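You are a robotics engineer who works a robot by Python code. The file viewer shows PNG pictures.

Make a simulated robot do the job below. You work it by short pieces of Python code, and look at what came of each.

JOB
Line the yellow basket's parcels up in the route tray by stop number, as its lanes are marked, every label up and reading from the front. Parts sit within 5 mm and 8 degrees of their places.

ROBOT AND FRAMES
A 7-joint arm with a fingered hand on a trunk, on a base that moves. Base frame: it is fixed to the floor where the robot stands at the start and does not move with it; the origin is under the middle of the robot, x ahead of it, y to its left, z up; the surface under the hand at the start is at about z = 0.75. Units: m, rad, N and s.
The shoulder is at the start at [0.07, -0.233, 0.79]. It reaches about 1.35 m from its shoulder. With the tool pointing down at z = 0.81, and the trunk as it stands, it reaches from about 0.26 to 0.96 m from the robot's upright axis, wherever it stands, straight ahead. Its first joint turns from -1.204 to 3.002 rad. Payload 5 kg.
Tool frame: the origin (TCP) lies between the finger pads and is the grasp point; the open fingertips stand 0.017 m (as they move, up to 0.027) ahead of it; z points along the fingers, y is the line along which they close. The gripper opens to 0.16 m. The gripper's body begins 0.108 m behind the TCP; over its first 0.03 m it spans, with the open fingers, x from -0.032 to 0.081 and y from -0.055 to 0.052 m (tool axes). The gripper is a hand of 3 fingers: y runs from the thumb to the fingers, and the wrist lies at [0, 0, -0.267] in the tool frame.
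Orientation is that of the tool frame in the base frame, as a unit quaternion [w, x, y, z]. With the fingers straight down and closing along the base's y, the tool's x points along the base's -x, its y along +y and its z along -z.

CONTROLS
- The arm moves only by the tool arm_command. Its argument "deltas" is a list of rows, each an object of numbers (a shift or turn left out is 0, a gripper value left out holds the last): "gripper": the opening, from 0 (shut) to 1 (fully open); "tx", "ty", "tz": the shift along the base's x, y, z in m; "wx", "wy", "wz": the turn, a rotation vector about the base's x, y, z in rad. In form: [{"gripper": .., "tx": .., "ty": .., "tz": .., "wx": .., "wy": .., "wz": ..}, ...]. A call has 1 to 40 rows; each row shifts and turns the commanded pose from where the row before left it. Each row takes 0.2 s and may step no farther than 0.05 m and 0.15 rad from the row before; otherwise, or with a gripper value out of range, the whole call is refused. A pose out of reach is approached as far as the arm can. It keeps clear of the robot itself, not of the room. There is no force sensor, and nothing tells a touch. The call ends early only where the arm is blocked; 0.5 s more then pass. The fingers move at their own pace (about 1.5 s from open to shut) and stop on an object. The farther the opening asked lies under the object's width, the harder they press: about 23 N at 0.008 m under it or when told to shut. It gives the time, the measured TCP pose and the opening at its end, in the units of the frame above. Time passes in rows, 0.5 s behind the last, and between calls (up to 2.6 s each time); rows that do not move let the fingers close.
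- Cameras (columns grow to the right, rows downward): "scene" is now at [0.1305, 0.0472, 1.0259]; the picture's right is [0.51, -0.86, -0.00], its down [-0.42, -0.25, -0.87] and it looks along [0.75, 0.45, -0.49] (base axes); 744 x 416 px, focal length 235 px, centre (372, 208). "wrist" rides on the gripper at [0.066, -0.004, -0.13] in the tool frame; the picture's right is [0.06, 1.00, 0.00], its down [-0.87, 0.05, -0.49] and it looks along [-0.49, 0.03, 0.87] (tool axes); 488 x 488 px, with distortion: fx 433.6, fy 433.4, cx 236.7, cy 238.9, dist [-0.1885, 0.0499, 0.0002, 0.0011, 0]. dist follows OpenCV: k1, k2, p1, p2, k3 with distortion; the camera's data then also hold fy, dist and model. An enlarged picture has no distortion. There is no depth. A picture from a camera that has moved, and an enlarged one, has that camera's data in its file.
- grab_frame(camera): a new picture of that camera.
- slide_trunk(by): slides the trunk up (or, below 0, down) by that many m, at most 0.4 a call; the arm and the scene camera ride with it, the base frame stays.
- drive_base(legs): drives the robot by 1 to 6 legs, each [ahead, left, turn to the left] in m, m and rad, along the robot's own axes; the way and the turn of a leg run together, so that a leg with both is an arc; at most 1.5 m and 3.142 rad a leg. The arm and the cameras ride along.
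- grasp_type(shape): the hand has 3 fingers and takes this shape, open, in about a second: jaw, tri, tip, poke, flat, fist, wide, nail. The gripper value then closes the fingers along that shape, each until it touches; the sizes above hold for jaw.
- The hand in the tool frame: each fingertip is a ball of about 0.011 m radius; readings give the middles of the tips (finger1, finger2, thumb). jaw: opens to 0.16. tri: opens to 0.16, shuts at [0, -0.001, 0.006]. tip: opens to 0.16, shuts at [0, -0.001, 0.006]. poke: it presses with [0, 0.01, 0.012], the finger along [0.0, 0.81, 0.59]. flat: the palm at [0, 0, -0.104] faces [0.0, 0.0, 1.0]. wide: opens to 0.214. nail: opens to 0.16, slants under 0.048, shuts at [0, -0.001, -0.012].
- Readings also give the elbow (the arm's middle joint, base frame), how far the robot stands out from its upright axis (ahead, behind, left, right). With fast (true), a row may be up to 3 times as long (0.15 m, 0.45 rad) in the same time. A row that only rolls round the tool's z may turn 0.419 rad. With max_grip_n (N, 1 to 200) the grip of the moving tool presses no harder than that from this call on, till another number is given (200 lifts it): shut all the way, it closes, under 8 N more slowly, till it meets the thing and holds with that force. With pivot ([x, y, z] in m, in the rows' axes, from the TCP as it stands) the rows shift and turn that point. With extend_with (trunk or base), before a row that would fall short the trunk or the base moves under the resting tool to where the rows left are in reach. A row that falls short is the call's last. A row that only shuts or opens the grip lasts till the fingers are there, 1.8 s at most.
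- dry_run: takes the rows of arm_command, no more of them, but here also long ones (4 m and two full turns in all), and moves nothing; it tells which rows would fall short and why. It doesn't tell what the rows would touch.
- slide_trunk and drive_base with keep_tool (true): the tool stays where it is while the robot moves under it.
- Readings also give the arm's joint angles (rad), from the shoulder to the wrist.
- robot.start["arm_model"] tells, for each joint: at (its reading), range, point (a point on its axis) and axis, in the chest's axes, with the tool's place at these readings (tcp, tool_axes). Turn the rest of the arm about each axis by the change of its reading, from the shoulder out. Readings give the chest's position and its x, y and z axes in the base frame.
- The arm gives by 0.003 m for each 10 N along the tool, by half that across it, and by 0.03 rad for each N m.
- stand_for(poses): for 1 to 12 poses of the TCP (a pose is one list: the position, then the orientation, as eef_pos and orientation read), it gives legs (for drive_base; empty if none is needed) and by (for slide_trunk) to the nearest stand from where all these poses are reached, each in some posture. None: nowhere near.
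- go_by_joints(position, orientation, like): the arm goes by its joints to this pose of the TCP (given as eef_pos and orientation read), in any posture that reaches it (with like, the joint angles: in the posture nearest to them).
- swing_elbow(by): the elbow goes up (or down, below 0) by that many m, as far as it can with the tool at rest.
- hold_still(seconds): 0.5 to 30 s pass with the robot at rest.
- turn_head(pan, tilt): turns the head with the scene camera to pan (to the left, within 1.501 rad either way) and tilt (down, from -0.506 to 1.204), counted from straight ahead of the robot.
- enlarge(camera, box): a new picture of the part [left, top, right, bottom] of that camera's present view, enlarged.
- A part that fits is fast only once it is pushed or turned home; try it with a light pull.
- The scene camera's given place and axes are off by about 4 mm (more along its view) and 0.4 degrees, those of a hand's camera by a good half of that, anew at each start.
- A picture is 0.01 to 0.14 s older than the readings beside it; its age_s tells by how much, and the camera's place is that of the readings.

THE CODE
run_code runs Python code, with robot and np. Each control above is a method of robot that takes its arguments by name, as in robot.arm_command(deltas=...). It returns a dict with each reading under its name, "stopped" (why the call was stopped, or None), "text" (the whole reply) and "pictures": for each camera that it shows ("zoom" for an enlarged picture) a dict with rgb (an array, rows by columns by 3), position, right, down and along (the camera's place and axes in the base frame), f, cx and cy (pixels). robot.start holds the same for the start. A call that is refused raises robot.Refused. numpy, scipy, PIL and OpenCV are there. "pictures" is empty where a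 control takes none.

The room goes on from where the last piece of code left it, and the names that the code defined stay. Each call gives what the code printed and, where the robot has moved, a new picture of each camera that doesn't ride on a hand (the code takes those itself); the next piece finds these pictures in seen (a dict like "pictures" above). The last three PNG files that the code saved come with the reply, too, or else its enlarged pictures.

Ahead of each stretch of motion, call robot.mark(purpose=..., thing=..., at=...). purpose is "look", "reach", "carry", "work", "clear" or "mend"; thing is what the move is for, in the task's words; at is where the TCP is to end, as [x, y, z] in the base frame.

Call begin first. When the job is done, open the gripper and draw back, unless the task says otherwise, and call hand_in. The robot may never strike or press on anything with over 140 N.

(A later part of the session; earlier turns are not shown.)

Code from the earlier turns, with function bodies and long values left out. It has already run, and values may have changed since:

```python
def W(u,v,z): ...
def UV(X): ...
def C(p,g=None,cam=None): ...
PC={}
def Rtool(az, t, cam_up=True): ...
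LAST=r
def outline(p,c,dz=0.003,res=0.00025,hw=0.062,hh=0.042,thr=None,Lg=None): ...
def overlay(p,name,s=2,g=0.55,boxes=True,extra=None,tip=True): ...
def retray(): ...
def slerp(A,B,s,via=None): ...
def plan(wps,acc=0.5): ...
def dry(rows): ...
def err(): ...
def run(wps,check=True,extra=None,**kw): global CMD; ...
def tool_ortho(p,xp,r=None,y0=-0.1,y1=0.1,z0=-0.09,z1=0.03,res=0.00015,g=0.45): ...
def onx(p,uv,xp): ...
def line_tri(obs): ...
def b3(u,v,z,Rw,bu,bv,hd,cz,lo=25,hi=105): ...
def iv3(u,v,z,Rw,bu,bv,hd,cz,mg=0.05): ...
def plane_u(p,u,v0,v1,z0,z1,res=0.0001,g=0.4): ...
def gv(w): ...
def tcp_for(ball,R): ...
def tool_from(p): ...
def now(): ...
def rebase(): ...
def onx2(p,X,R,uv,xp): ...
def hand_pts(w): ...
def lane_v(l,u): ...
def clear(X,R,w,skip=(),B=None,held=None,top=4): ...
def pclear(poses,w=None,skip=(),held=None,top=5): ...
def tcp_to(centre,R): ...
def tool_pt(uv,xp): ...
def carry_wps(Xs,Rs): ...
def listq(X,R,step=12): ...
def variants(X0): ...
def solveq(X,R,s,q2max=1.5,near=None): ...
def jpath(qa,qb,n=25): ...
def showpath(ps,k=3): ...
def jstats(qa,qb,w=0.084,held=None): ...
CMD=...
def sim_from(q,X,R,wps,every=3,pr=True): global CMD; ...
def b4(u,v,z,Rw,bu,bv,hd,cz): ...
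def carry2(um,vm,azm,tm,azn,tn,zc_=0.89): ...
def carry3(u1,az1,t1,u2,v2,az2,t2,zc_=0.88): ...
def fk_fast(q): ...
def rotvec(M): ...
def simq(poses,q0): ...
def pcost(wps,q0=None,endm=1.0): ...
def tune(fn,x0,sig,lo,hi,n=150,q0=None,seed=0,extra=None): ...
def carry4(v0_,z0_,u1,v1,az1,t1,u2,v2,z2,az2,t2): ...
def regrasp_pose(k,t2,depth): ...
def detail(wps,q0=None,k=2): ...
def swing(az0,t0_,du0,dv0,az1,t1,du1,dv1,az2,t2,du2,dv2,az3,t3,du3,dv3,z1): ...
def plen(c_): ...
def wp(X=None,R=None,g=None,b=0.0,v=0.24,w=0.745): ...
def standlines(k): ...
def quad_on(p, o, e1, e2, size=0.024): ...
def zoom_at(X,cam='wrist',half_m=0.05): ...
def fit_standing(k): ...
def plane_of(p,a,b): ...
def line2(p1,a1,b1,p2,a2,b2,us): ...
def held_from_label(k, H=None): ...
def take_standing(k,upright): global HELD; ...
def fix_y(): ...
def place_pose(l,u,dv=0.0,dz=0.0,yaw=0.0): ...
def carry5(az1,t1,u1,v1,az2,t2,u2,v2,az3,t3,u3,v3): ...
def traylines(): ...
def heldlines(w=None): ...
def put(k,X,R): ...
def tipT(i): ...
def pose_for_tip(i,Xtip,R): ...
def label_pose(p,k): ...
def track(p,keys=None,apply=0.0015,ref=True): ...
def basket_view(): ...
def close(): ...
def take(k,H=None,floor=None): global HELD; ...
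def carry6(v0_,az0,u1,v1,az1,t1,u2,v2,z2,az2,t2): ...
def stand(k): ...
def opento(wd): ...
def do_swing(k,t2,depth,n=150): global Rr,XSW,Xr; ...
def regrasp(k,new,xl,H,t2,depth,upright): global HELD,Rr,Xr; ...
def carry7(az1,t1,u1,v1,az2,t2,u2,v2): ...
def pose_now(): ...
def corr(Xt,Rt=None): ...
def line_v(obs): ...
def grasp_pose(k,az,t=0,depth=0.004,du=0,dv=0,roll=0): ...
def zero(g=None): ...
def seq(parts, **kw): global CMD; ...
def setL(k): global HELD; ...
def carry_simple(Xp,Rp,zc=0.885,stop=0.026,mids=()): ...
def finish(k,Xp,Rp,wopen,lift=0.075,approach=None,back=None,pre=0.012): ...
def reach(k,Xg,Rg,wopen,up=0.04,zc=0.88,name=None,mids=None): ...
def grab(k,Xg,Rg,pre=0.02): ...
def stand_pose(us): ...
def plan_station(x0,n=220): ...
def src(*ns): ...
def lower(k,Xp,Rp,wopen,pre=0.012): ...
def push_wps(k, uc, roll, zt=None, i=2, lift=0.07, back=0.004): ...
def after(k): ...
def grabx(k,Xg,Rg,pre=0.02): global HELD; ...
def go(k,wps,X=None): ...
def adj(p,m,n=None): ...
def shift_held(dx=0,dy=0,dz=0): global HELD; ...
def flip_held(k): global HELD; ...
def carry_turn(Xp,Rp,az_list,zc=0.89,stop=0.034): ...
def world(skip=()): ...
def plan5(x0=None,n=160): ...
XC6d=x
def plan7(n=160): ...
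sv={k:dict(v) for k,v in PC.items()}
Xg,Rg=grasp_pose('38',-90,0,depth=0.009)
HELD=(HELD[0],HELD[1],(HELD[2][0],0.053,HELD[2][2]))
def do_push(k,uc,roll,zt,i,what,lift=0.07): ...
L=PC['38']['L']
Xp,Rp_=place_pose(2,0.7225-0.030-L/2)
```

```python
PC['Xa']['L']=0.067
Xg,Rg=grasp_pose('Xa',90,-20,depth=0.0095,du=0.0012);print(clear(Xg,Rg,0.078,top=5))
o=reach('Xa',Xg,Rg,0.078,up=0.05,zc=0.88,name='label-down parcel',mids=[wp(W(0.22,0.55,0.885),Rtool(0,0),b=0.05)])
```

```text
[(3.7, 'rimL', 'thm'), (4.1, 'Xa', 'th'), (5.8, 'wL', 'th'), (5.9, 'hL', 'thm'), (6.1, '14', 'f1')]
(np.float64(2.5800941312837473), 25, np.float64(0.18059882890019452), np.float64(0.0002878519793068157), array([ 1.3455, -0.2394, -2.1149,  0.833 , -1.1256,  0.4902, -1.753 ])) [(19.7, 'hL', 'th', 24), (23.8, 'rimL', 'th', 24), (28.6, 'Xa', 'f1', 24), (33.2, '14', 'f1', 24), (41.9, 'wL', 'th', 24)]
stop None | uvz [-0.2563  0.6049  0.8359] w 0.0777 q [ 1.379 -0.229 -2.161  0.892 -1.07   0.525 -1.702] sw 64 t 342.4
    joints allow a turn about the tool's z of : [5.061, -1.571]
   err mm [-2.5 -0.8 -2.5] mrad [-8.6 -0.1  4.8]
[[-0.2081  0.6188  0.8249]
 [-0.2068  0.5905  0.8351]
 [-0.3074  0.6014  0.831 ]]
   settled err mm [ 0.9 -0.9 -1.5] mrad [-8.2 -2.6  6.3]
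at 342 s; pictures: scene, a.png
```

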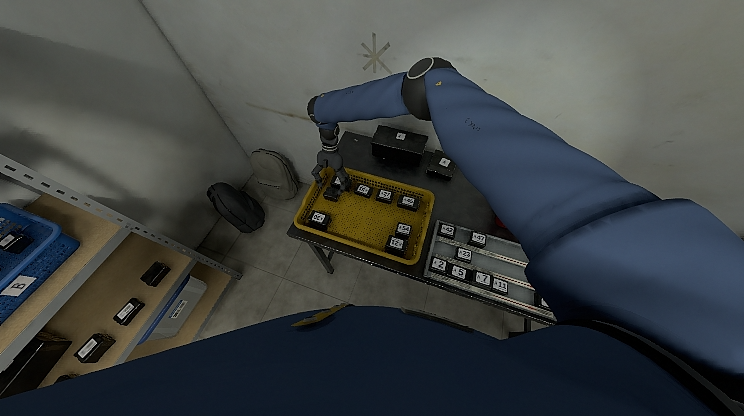

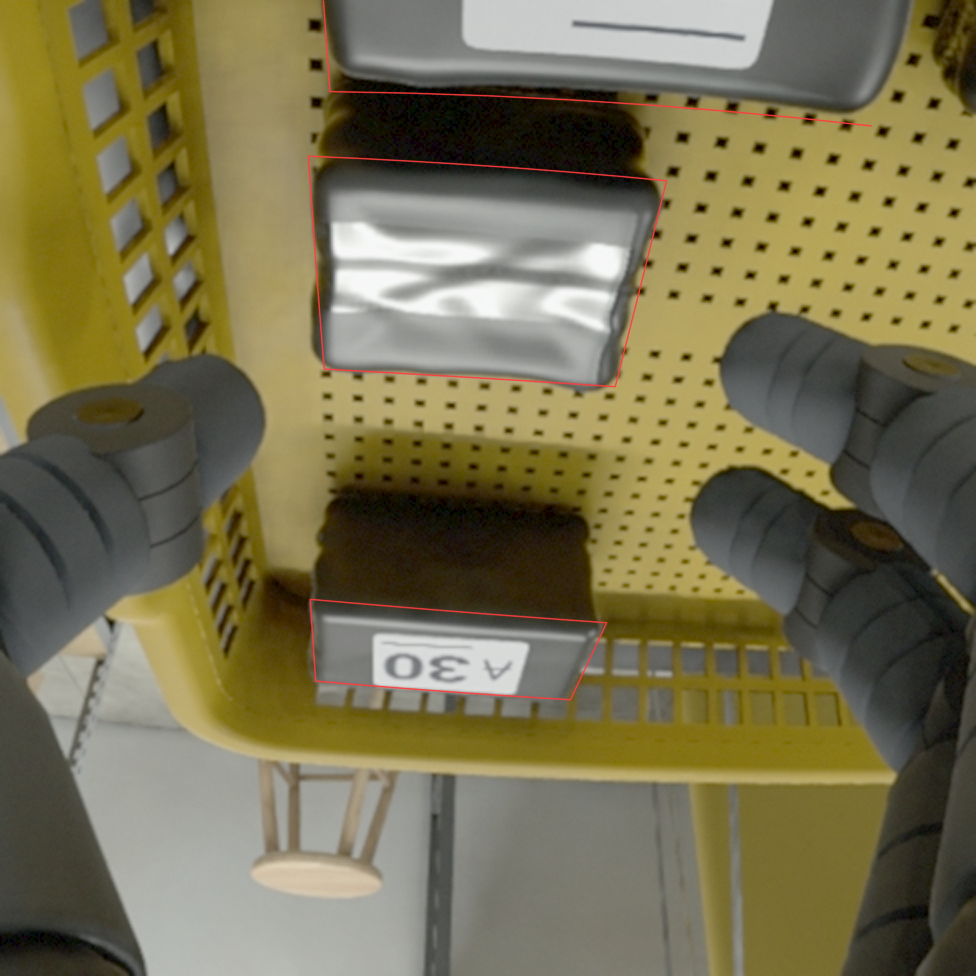

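```python
PC['Xa']['u']-=0.0005
Xg,Rg=grasp_pose('Xa',90,-20,depth=0.0098,du=0.0012)
grab('Xa',Xg,Rg);print(LAST['grip_width'],HELD)
Xs,Rs=stand_pose(0.892);Xs=Xs+[0,0,0.0005];print(UV(Xs),UV(Rs[:,2]))
x=plan_station(XC6d,n=150)
```

```text
corr mm [-0.2  0.9  1.7]
stop None | uvz [-0.256   0.6061  0.788 ] w 0.0641 q [ 1.292 -0.262 -2.168  0.761 -1.075  0.503 -1.772] sw 66 t 344.9
    joints allow a turn about the tool's z of : [5.236, -1.571]
   err mm [-1.5 -0.5 -1.8] mrad [-7.3 -0.5  3.3]
[[0.0156, 0.0426, 0.0063], [-0.0144, 0.0426, 0.0059], [0.0002, -0.0447, 0.0042]]
held [ 0.0041 -0.001   0.0154]
0.0641 (array([ 0.0041, -0.001 ,  0.0154]), array([[ 0.0006,  0.9398, -0.3418],
       [ 1.    , -0.0008, -0.0003],
       [-0.0006, -0.3418, -0.9398]]), (0.06810000000000001, 0.054, np.float64(0.03976953847450526)))
[[0.8761 0.4339 0.7797]] [[ 0.9398  0.0006 -0.3418]]
[ 0.493 33.958  0.613  0.445 61.826 10.611  0.862  0.524  0.825 28.    70.636] (np.float64(9.463189660670057), 37, np.float64(0.3191240824462622), np.float64(0.0002734187371148238), array([-0.0142,  1.1717, -1.1928,  1.6766,  0.7602, -1.8824, -2.5825]))
None [(0.3, 'table', 'held', 33), (11.0, 'sidewall', 'palm', 33), (11.1, '18', 'palm', 33), (11.5, '38', 'palm', 33), (21.8, 'hR', 'held', 10)]
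at 345 s; pictures: scene, a.png
```

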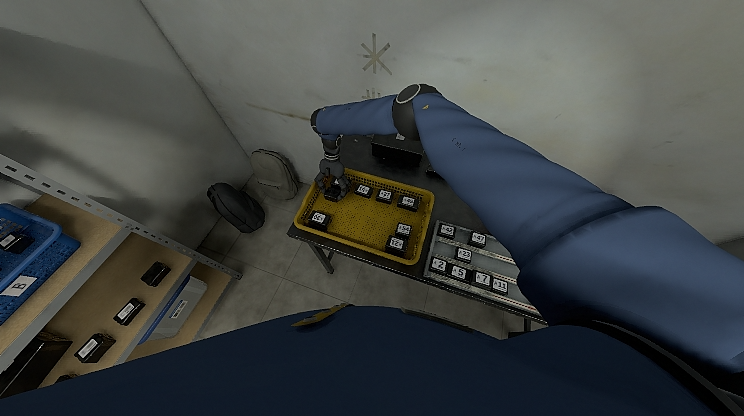

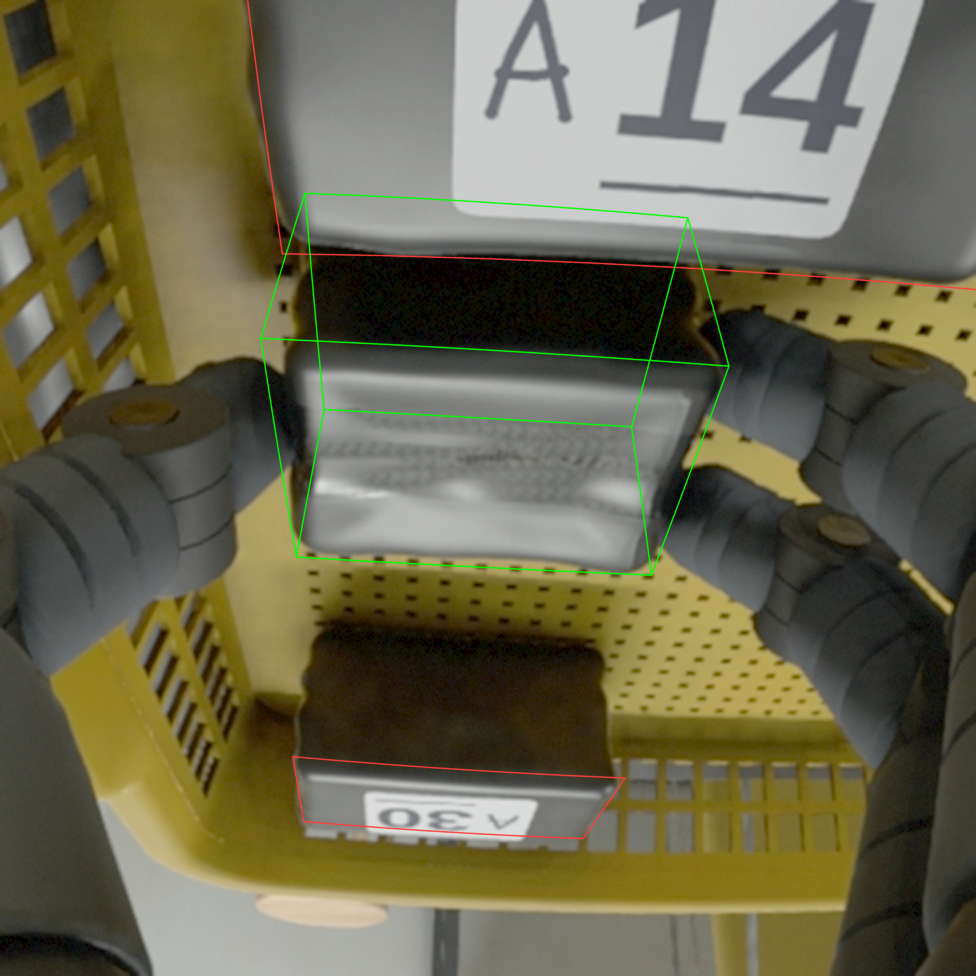

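```python
XC6e=x
robot.mark(purpose='carry',thing='label-down parcel, to stand it on its edge for turning over',at=Xs.tolist())
r=run(carry6(*XC6e));print(r['grip_width'])
w,X,R=now();overlay(C(w,cam='w'),'a.png',tip=False,boxes=False,extra=heldlines(w))
print(UV(X+R@HELD[0]),UV((R@HELD[1]).T))
```

```text
stop None | uvz [0.8777 0.4323 0.7795] w 0.0631 q [-0.122  1.168 -1.021  1.707  0.586 -1.881 -2.487] sw 44 t 354.2
    joints allow a turn about the tool's z of : [5.76, -1.571]
   err mm [ 1.6 -1.7 -0.2] mrad [-9.1  5.  -4.3]
0.0631
   settled err mm [ 2.6 -1.3 -0.7] mrad [-7.8  3.5 -3.7]
[[0.8946 0.4336 0.7775]] [[-0.0037 -1.      0.0078]
 [ 0.0035  0.0078  1.    ]
 [-1.      0.0037  0.0035]]
at 354 s; pictures: scene, a.png
```

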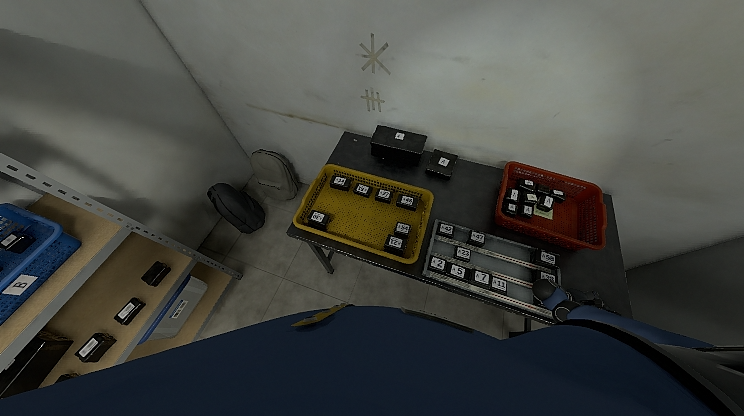

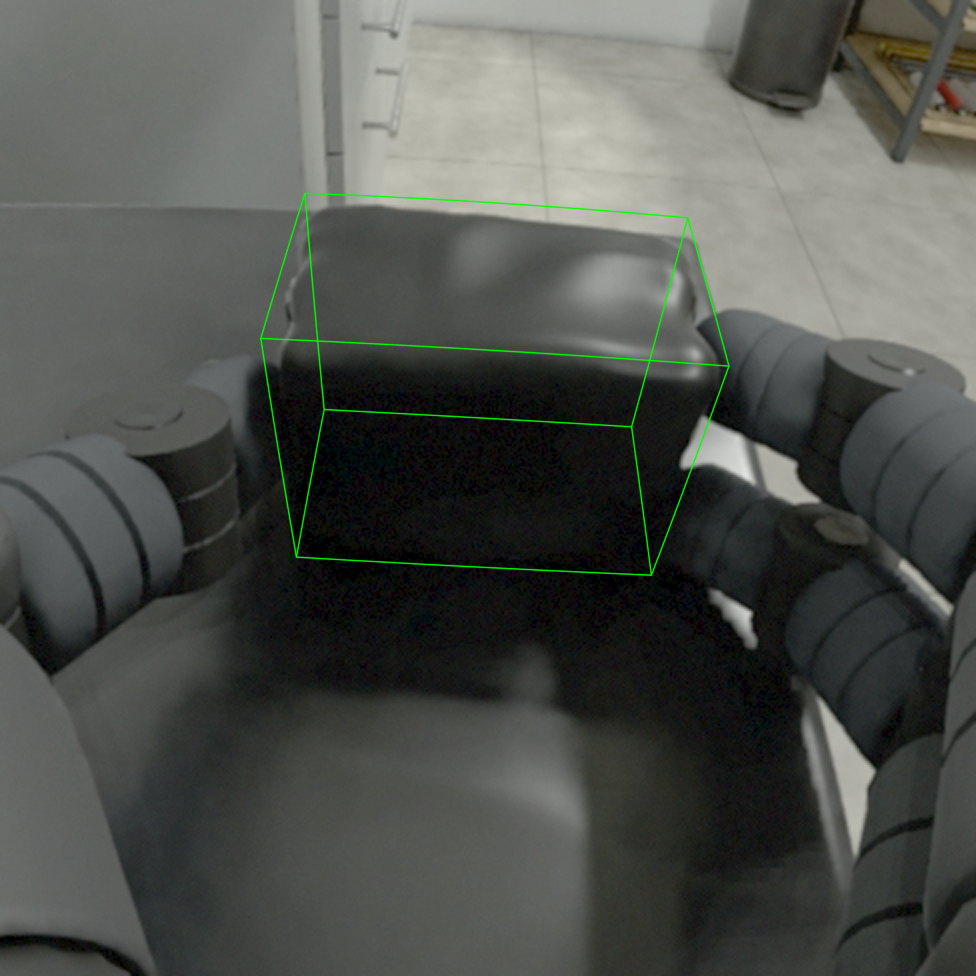

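```python
stand('Xa')
Xr,Rr=regrasp_pose('Xa',72,0.0095);o=simq([(Xr+[0,0,d],Rr,0) for d in np.linspace(0.07,0,6)],[0.089,1.326,-1.309,0.798,-0.435,1.758,1.524]);print(UV(Xr),o[-1])
assert o[-1][2]<0.001
robot.mark(purpose='clear',thing='standing parcel',at=(CMD[0]+[0,0,0.06]).tolist())
opento(PC['Xa']['L']+0.018)
xl=do_swing('Xa',72,0.0095)
```

```text
Xa stands at [0.8944 0.4335 0.7776]
[[0.9105 0.4335 0.7809]] (array([ 0.1489,  1.1358, -1.41  ,  0.4791, -0.3054,  1.8606,  1.618 ]), np.float64(21.064228749285338), np.float64(1.1308785562588999e-05))
stop None | uvz [0.8768 0.433  0.7796] w 0.0845 q [-0.12   1.168 -1.021  1.709  0.585 -1.883 -2.485] sw 44 t 356.1
    joints allow a turn about the tool's z of : [5.76, -1.571]
[  16.089   72.95    -0.036   -0.022   31.678   43.387   -0.034   -0.024  -77.28    -2.253   -0.017    0.021 -153.912   27.469   -0.048   -0.034    0.858] (np.float64(5.283988195629429), 39, np.float64(0.3229865934632534), np.float64(0.00021760734811004503), array([ 0.1444,  1.3212, -1.3823,  0.7607, -0.4948,  1.7688,  1.4627]))
[(24.3, 'Xa', 'f2', 33), (68.7, '18', 'palm', 0), (68.8, 'table', 'f2', 0), (69.1, 'sidewall', 'palm', 0), (78.7, '38', 'palm', 0)]
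stop None | uvz [0.9099 0.4329 0.8497] w 0.0846 q [ 0.367  1.271 -1.7    0.677 -0.792  1.861  1.131] sw 17 t 371.8
    joints allow a turn about the tool's z of : [1.92, -5.934]
   err mm [-0.6 -0.7 -1.2] mrad [ 3.5 -3.  -4.5]
   settled err mm [ 2.7 -1.1 -0.9] mrad [ 3.3 -3.2 -2.7]
label centre [0.9134 0.4323 0.7756] yaw -0.6 roll -4.2 res 1.62 expected [0.9143 0.4335 0.778 ]
at 372 s; pictures: scene, a.png, b.png
```

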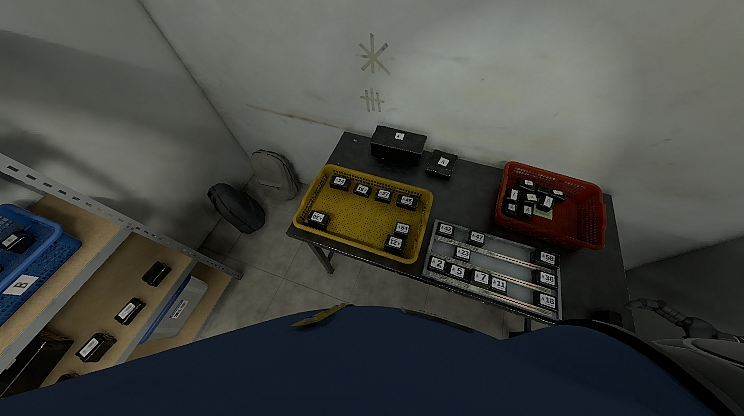

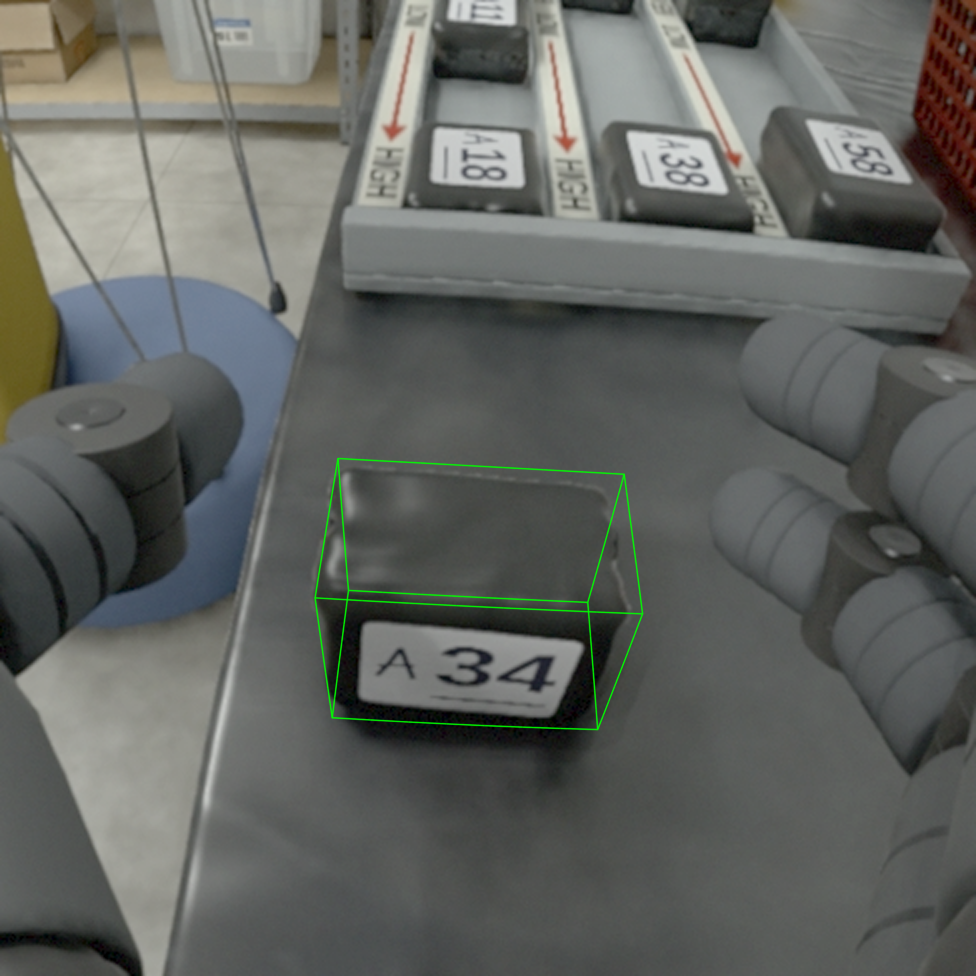

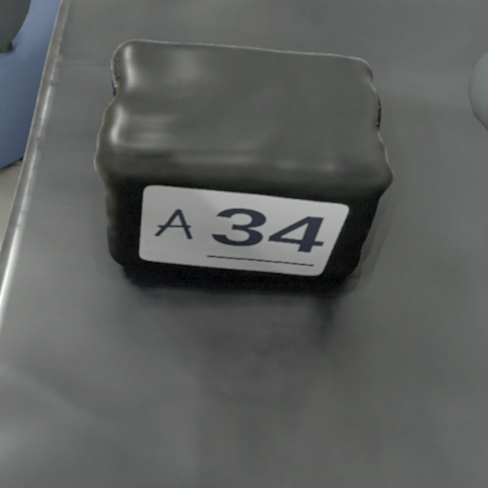

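```python
PC['Xa']['L']=0.067;PC['Xa']['b']=0.0335
regrasp('Xa','34',xl,0.0398,72,0.0112,True)
print(LAST['grip_width'],HELD)
```

```text
[(2.7, 'table', 'f2'), (7.5, '34', 'f1'), (141.7, 'red', 'f1m'), (153.1, 'sidewall', 'f1')]
stop None | uvz [0.9074 0.4306 0.7784] w 0.0631 q [ 0.204  1.129 -1.503  0.473 -0.487  1.869  1.429] sw 19 t 375.3
    joints allow a turn about the tool's z of : [1.745, -5.585]
   err mm [-0.  -2.3 -2.5] mrad [ 3.  -8.  -2.7]
[[0.0147, 0.0417, 0.0054], [-0.0154, 0.0423, 0.0059], [0.0003, -0.0426, 0.0056]]
[ 0.0041 -0.0003  0.0145]
label vs model: mm [ 0.4 -2.2 -2.5] deg [-0.3 -0.5 -3.9] res 0.22
0.0631 (array([ 0.0041, -0.0003,  0.0145]), array([[-0.0014,  0.9489, -0.3154],
       [ 1.    ,  0.0023,  0.0026],
       [ 0.0032, -0.3154, -0.9489]]), (0.067, 0.054, 0.0398))
at 375 s; pictures: scene, a.png
```

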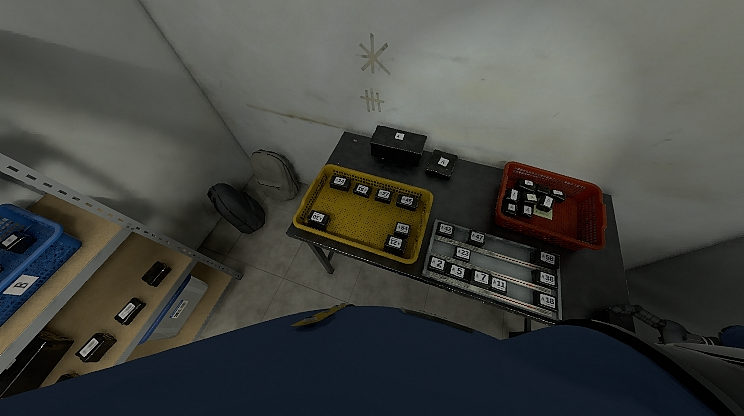

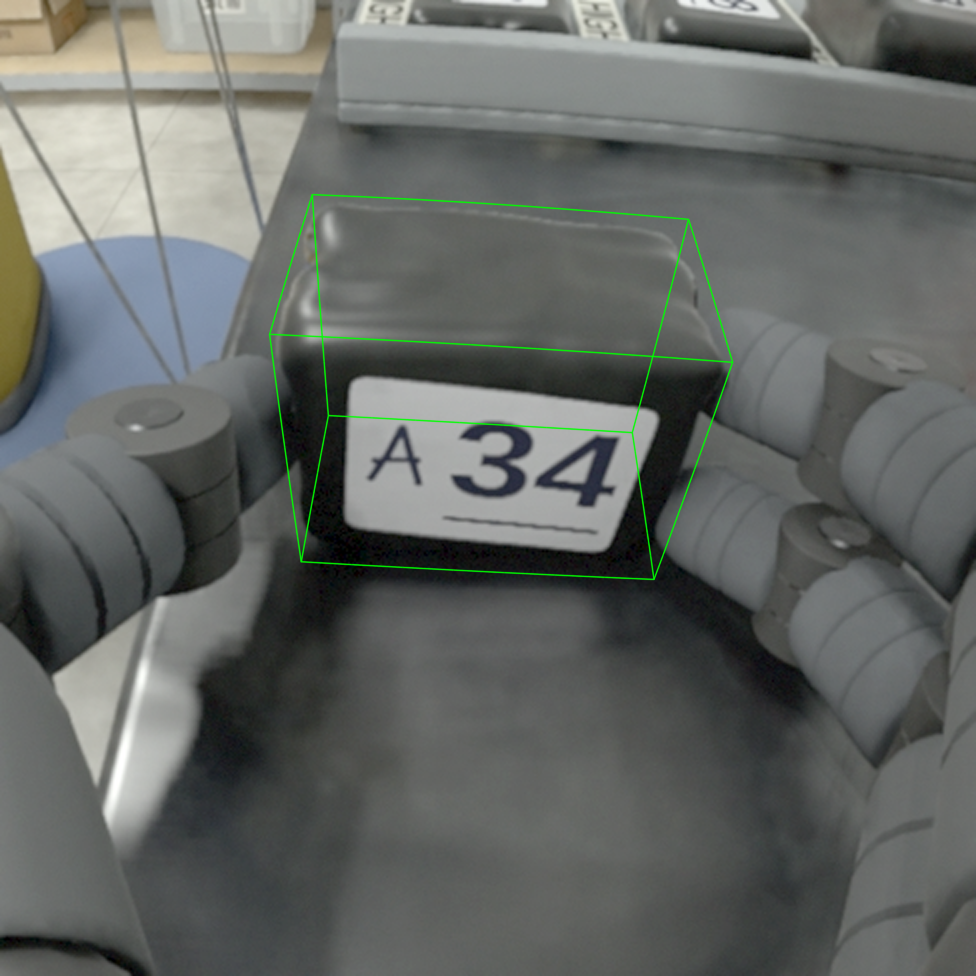

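```python
shift_held(dy=-0.0017,dz=-0.0017);HELD=(HELD[0],HELD[1],(0.067,0.053,0.0385));PC['34'].update(loff=np.array([0.0004,-0.0005]),L=0.067,H=0.0385)
Xp,Rp_=place_pose(2,0.6426-0.033-0.0335);print(clear(Xp,Rp_,0.074,held=HELD,top=6))
x=plan5();detail(carry5(*x),k=5)
```

```text
[(0.0, 'trayfloor', 'held'), (1.5, '38', 'f1'), (3.5, 'rail2', 'held'), (3.5, 'rail3', 'held'), (9.2, 'table', 'held'), (13.8, '58', 'f1')]
[-113.913    4.21     0.793    0.452  -83.129    2.197    0.772    0.455  -24.354    2.051    0.679    0.483] (np.float64(5.706429366536106), 40, np.float64(0.20280469411161267), np.float64(0.0001725705076460201), array([ 0.9169,  1.2754, -1.5655,  1.8585, -1.2486, -0.1236, -2.3411]))
None [(20.9, 'rail2', 'held', 36), (20.9, 'rail3', 'held', 36), (24.1, '38', 'f1', 36), (26.3, '11', 'held', 36), (30.9, '58', 'f1', 36)]
0 [0.91 0.43 0.79] [-0.95  0.   -0.31] [ 0.21  1.16 -1.51  0.52 -0.5   1.86  1.42] 19 0.000
5 [0.87 0.44 0.84] [-0.78 -0.17 -0.6 ] [ 0.65  1.49 -1.8   1.14 -0.64  1.24  1.15] 28 0.000
10 [0.82 0.45 0.86] [-0.31 -0.18 -0.93] [ 0.82  1.69 -1.69  1.69 -0.8   0.33  0.9 ] 46 0.000
15 [0.78 0.45 0.87] [-0.01 -0.05 -1.  ] [ 0.81  1.71 -1.64  1.97 -0.8  -0.18  0.51] 49 0.000
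20 [0.72 0.47 0.88] [ 0.02 -0.03 -1.  ] [ 0.81  1.65 -1.59  2.05 -0.87 -0.29 -0.11] 54 0.000
25 [0.67 0.49 0.87] [-0.01 -0.04 -1.  ] [ 0.83  1.58 -1.56  2.06 -0.93 -0.3  -0.75] 58 0.000
30 [0.63 0.5  0.87] [-0.06 -0.16 -0.99] [ 0.86  1.49 -1.54  2.   -1.05 -0.17 -1.43] 63 0.000
35 [0.59 0.51 0.86] [-0.03 -0.28 -0.96] [ 0.92  1.36 -1.54  1.92 -1.22 -0.11 -2.08] 69 0.000
39 [0.58 0.51 0.83] [ 0.   -0.32 -0.95] [ 0.92  1.28 -1.57  1.86 -1.25 -0.12 -2.34] 70 0.000
at 375 s; pictures: scene
```

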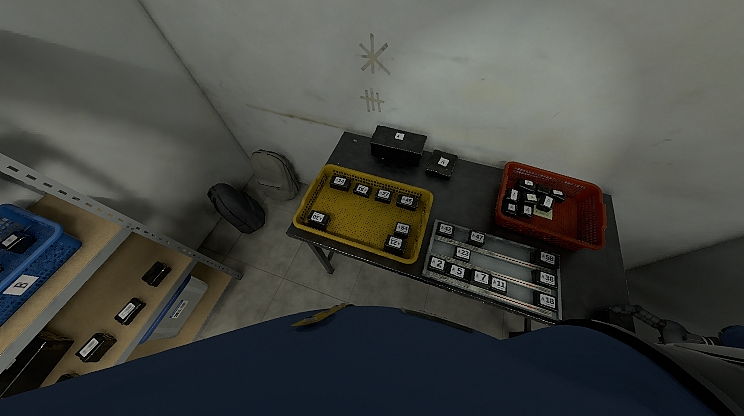

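```python
Xp,Rp_=place_pose(2,0.6426-0.0355-0.0335)
w=go('34',carry5(*x));print(LAST['grip_width'])
```

```text
(np.float64(4.068984937955642), 40, np.float64(0.202794558497137), np.float64(0.00017301431554706575), array([ 0.9178,  1.2724, -1.5657,  1.8602, -1.2497, -0.1247, -2.3364])) [(20.9, 'rail2', 'held', 36), (20.9, 'rail3', 'held', 36), (25.9, '11', 'held', 36), (25.9, '38', 'f1', 36), (31.0, '58', 'f1', 36)]
stop None | uvz [0.5729 0.5135 0.8265] w 0.063 q [ 0.862  1.274 -1.496  1.862 -1.276 -0.136 -2.342] sw 71 t 384.8
    joints allow a turn about the tool's z of : [5.411, -0.524]
   err mm [-1.  -0.6 -1.7] mrad [-5.4 -5.1  6.6]
   settled err mm [ 1.1 -0.7 -0.8] mrad [-5.8 -6.   5.5]
label vs model: mm [0.3 2.4 0.9] deg [-5.6 -0.1 -3.9] res 0.73
held centre [0.5748 0.5109 0.8107]
0.063
at 385 s; pictures: scene, a.png
```

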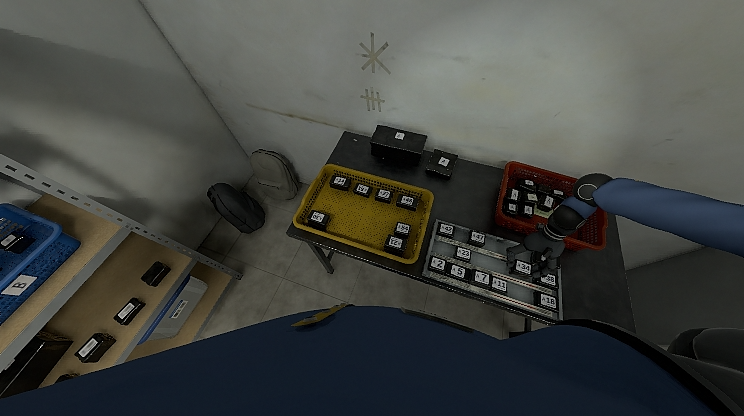

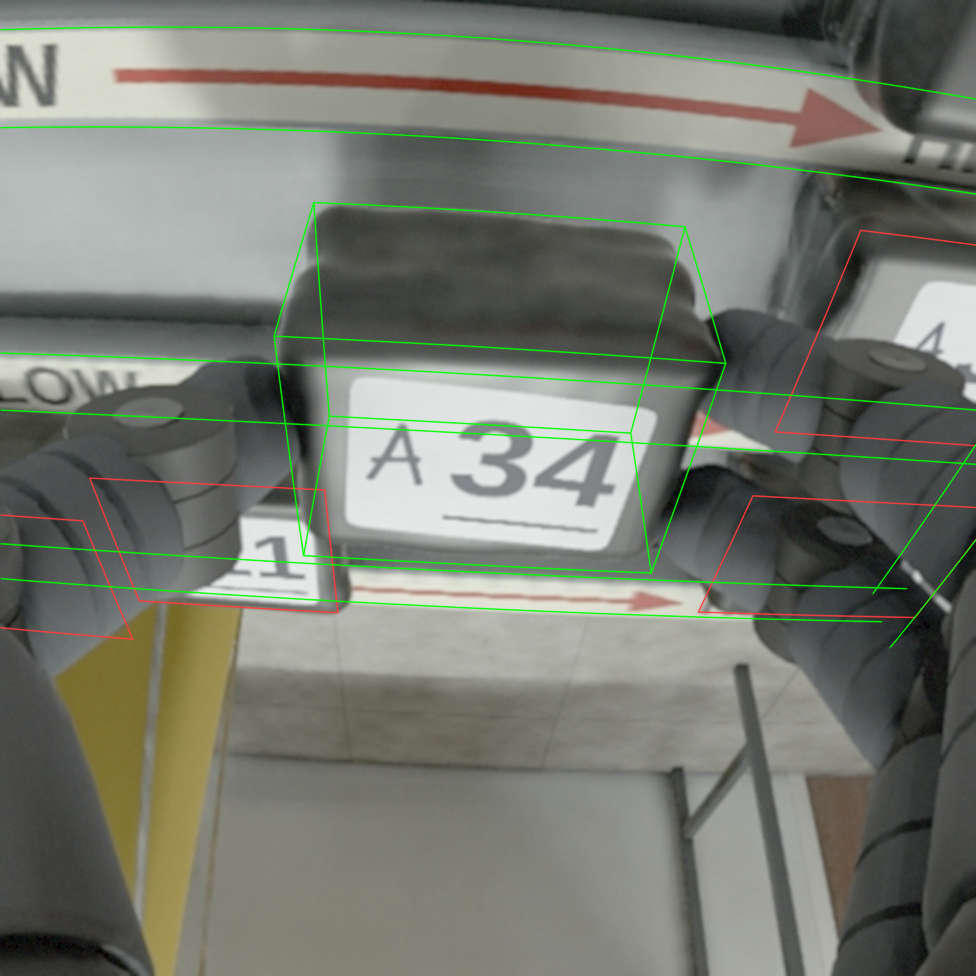

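```python
lower('34',Xp,Rp_,0.0735)
do_push('34',0.6426-0.0005-0.0335,14,0.789,2,'slide it up to parcel 38')
```

```text
corr mm [-0.7  0.6  1. ]
stop None | uvz [0.5723 0.5136 0.7963] w 0.063 q [ 0.827  1.25  -1.504  1.815 -1.225 -0.145 -2.377] sw 70 t 386.0
    joints allow a turn about the tool's z of : [5.411, -0.524]
   err mm [-0.9 -1.1 -0.8] mrad [-7.4 -1.7 11. ]
[[0.0147, 0.0417, 0.0054], [-0.0154, 0.0423, 0.0059], [0.0003, -0.0426, 0.0056]]
34 put at [0.5728 0.5119 0.7787] yaw 0.5
stop None | uvz [0.5721 0.514  0.795 ] w 0.0726 q [ 0.826  1.25  -1.504  1.813 -1.223 -0.145 -2.377] sw 70 t 387.0
    joints allow a turn about the tool's z of : [5.411, -0.524]
[[0.015, 0.048, 0.0057], [-0.0149, 0.0475, 0.0064], [-0.0001, -0.0483, 0.0045]] [[0.6199 0.5269 0.7847]
 [0.6197 0.4984 0.7935]
 [0.5238 0.5119 0.7909]]
[(2.2, '38', 'f1', 5), (11.4, 'rail3', 'f1', 0), (15.7, '58', 'f1', 0), (15.8, 'trayfloor', 'f1', 0), (17.5, 'rail2', 'f2', 0)] (np.float64(2.7192216427251363), 12, np.float64(0.1342427515363307), np.float64(0.0001843179009485404), array([ 1.1216,  1.25  , -1.7273,  1.9354, -1.4545, -0.217 , -2.1182]))
[[(1.2, '34', 'f2')], [(1.4, '34', 'f1')], [(2.1, '34', 'f1')], [(-3.8, '34', 'th')]]
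stop None | uvz [0.6095 0.5136 0.8064] w 0.0746 q [ 1.056  1.187 -1.785  1.822 -1.335 -0.253 -2.182] sw 66 t 389.3
    joints allow a turn about the tool's z of : [5.236, -0.698]
   err mm [-1.3 -1.3 -1.5] mrad [-5.9 -2.6  7.1]
[[0.015, 0.048, 0.0057], [-0.0149, 0.0475, 0.0064], [-0.0001, -0.0499, 0.0047]]
   settled err mm [-1.6 -0.3 -1.8] mrad [-5.1 -1.1  7.5]
pusher [0.5619 0.5126 0.7898]
stop None | uvz [0.6057 0.5139 0.8763] w 0.0733 q [ 1.321  1.227 -1.986  1.944 -1.37  -0.182 -2.107] sw 65 t 390.9
    joints allow a turn about the tool's z of : [5.061, -0.873]
   err mm [-1.2 -0.9 -1.6] mrad [-4.1 -3.3  7.4]
[[0.015, 0.048, 0.0057], [-0.0149, 0.0475, 0.0064], [-0.0002, -0.0476, 0.0052]]
   settled err mm [ 0.6 -0.4 -2.5] mrad [-4.3 -1.   7.5]
34 u 0.5729..0.6399 dv 0.1 yaw 0.5
at 391 s; pictures: scene, b.png, a.png
```

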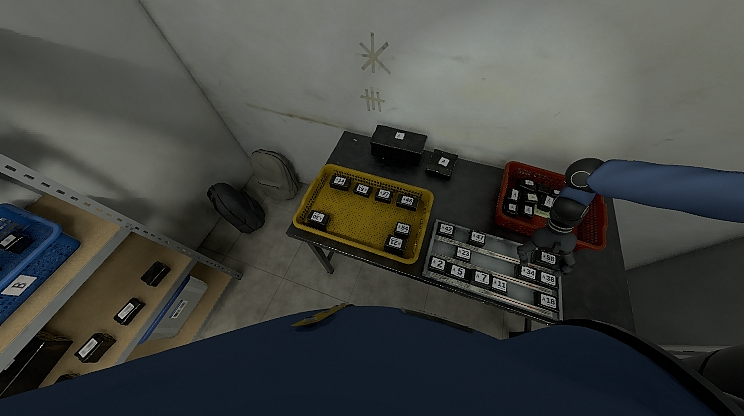

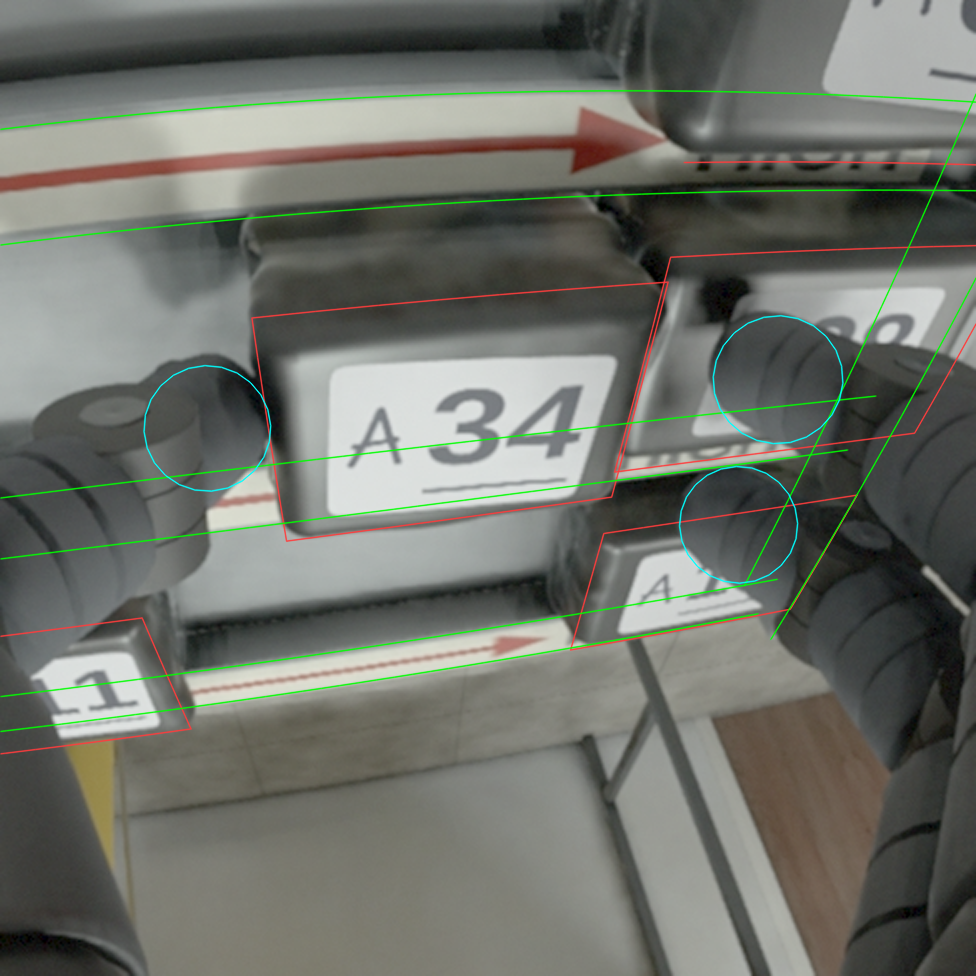

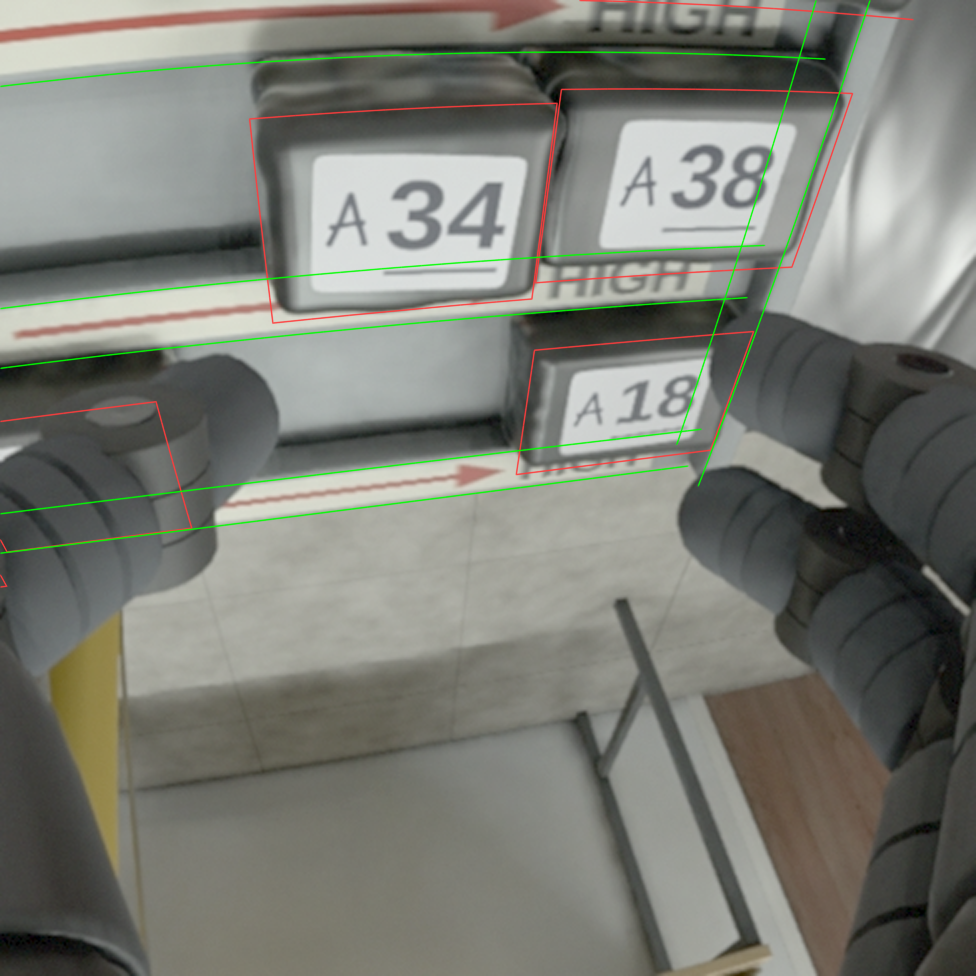

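```python
PC['34']['u']+=0.001
p=basket_view();track(p,[k for k in PC if 'loff' in PC[k] and not PC[k].get('tray')],apply=0.0008);overlay(p,'b.png',tip=False)
for k in ('21','30','14','45','54','27','51'):
    d,vis=outline(p,PC[k]);print(k,'L %.1f Lmax %.1f model %.1f'%(d['L']*1e3,d['Lmax']*1e3,PC[k]['L']*1e3))
def tipz(X,R,w):
    nm,P,rad=hand_pts(w);return UV(X+P[[0,17,34]]@R.T)
for roll in (0,2,-2):
    Xg,Rg=grasp_pose('21',90,0,depth=0.005,roll=roll,du=-0.001);print(roll,clear(Xg,Rg,0.093,top=4),(PC['21']['z']-tipz(Xg,Rg,0.08)[:,2]))
```

```text
common [0.4 0.2] {'14': ([0.1, -0.0], np.float64(0.2)), '51': ([0.0, -0.1], np.float64(0.1)), '27': ([0.0, -0.0], np.float64(0.1)), '45': ([-0.1, 0.0], np.float64(0.0)), '54': ([0.0, 0.1], np.float64(0.1)), '30': ([-0.1, 0.0], np.float64(0.3)), '21': ([-0.0, 0.1], np.float64(0.1))}
21 L 78.9 Lmax 81.2 model 82.0
30 L 86.8 Lmax 88.4 model 90.0
14 L 95.1 Lmax 99.4 model 96.0
45 L 92.3 Lmax 96.4 model 94.0
54 L 58.7 Lmax 60.4 model 62.0
27 L 74.6 Lmax 78.4 model 76.0
51 L 80.1 Lmax 83.0 model 82.0
0 [(2.5, 'rimR', 'f1'), (4.7, '21', 'f2'), (6.9, 'wR', 'f1'), (9.4, 'hR', 'f1')] [0.005 0.005 0.005]
2 [(0.6, 'rimR', 'f1'), (4.7, '21', 'f2'), (6.0, 'wR', 'f1'), (8.8, 'hR', 'f1')] [0.0068 0.0068 0.0032]
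-2 [(4.2, 'rimR', 'f1'), (4.7, '21', 'f2'), (8.0, 'wR', 'f1'), (10.0, 'hR', 'f1')] [0.0032 0.0032 0.0068]
at 391 s; pictures: b.png
```

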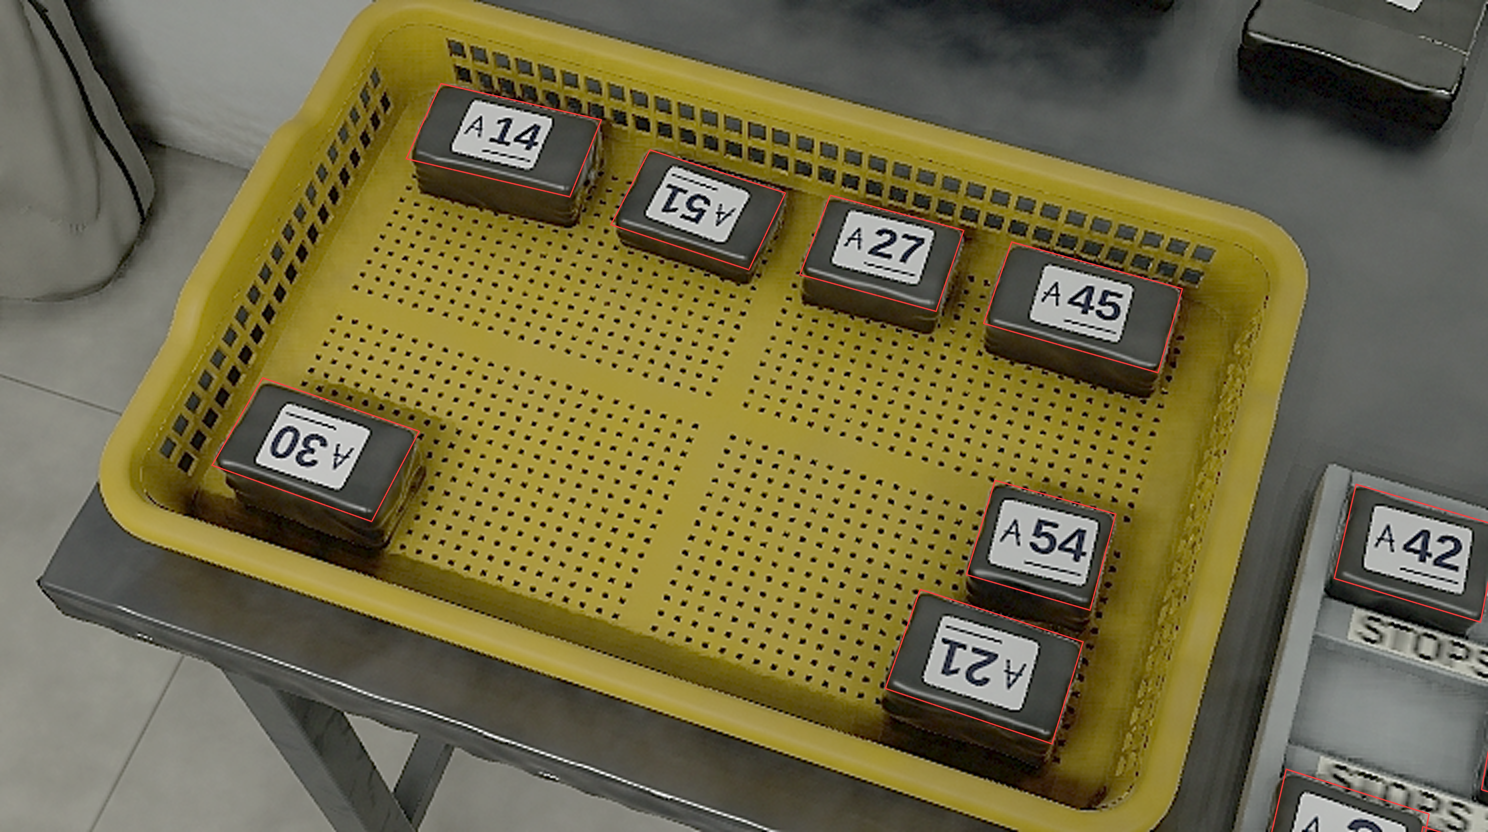

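```python
Xg,Rg=grasp_pose('21',90,0,depth=0.0048,roll=1.5,du=-0.0018);print(clear(Xg,Rg,0.092,top=4))
o=reach('21',Xg,Rg,0.0925,up=0.042,zc=0.878)
```

```text
[(2.0, 'rimR', 'f1'), (3.4, '21', 'f1'), (7.4, 'wR', 'f1'), (9.7, 'hR', 'f1')]
(np.float64(1.412615139359616), 14, np.float64(0.08486475864680298), np.float64(0.00020457392842015764), array([ 1.1937,  0.4903, -1.8897,  2.0458, -1.2472, -0.5283, -1.3525])) [(23.0, 'rimR', 'f1', 13), (24.8, 'hR', 'f1', 13), (27.6, '21', 'f1', 13), (39.1, 'rimF', 'f2', 13), (39.6, '54', 'f1', 13)]
stop None | uvz [0.1021 0.4613 0.839 ] w 0.0918 q [ 1.223  0.482 -1.93   2.049 -1.22  -0.51  -1.346] sw 83 t 394.1
    joints allow a turn about the tool's z of : [4.363, -1.745]
   err mm [ 0.2 -1.7 -1. ] mrad [-7.8 -8.   4.1]
[[0.1582 0.4766 0.8318]
 [0.1587 0.4457 0.8311]
 [0.0433 0.4616 0.8352]]
   settled err mm [-0.7 -2.9 -1.1] mrad [-4.1 -8.7  3.3]
common [-0. -0.] {'21': ([-1.5, -1.2], np.float64(-0.0))}
at 394 s; pictures: scene, a.png
```

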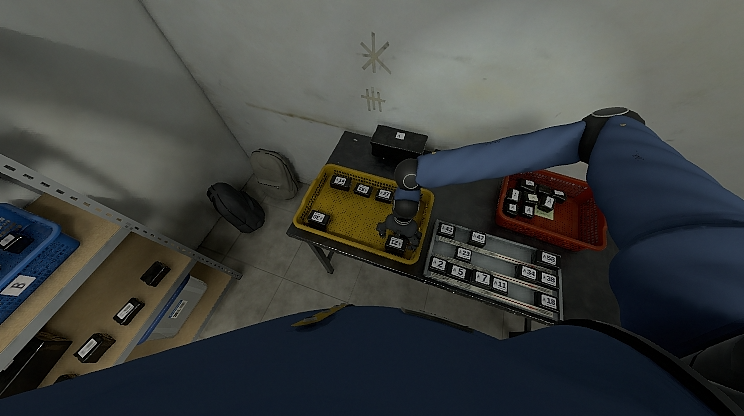

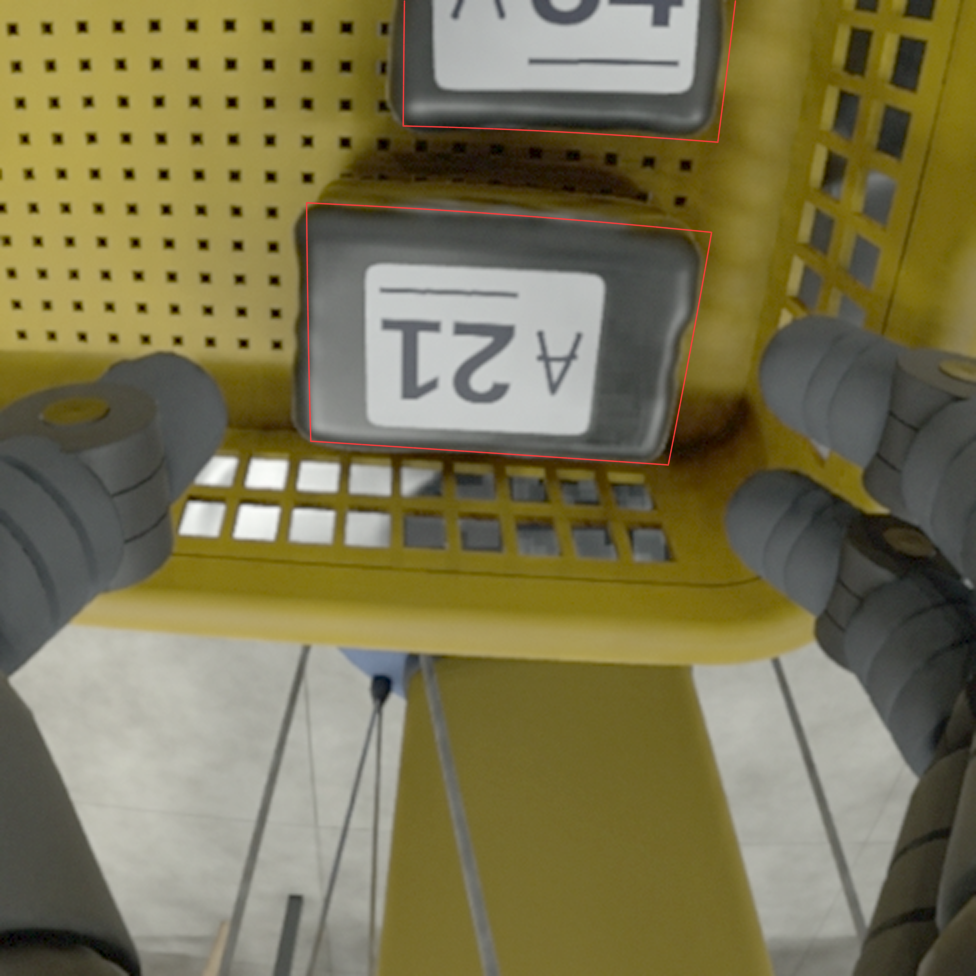

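```python
PC['21']['u']-=0.0018;PC['21']['v']-=0.0009
Xg,Rg=grasp_pose('21',90,0,depth=0.0048,roll=1.5,du=-0.001)
grab('21',Xg,Rg,pre=0.015);print(LAST['grip_width'],HELD,PC['21']['loff'])
pc,Rp,d=HELD;print('tip depths',[float(d[2]/2-((np.array(t)-pc)@Rp)[2]) for t in LAST['fingertips']])
```

```text
corr mm [0.6 2.6 1.1]
stop None | uvz [0.1009 0.4638 0.7983] w 0.0785 q [ 1.171  0.487 -1.943  1.986 -1.15  -0.552 -1.435] sw 83 t 396.6
    joints allow a turn about the tool's z of : [4.538, -1.745]
   err mm [-0.5 -0.9 -0.8] mrad [-5.9 -4.2  7.6]
[[0.0144, 0.0501, 0.0072], [-0.0161, 0.0496, 0.0056], [-0.0004, -0.0509, 0.0053]]
held [-0.0017 -0.0005  0.0221]
label vs model: mm [-1.2  0.4 -0.2] deg [-0.3  0.8  0.7] res 1.12
0.0785 (array([-0.0017, -0.0005,  0.0221]), array([[-0.0019,  1.    , -0.0007],
       [ 0.9999,  0.0019, -0.0155],
       [-0.0155, -0.0007, -0.9999]]), (0.0825, 0.054, np.float64(0.04429341998194469))) [-0.0022 -0.0007]
tip depths [0.00800622799924301, 0.006377900311781384, 0.004533895162499354]
at 397 s; pictures: scene, a.png
```

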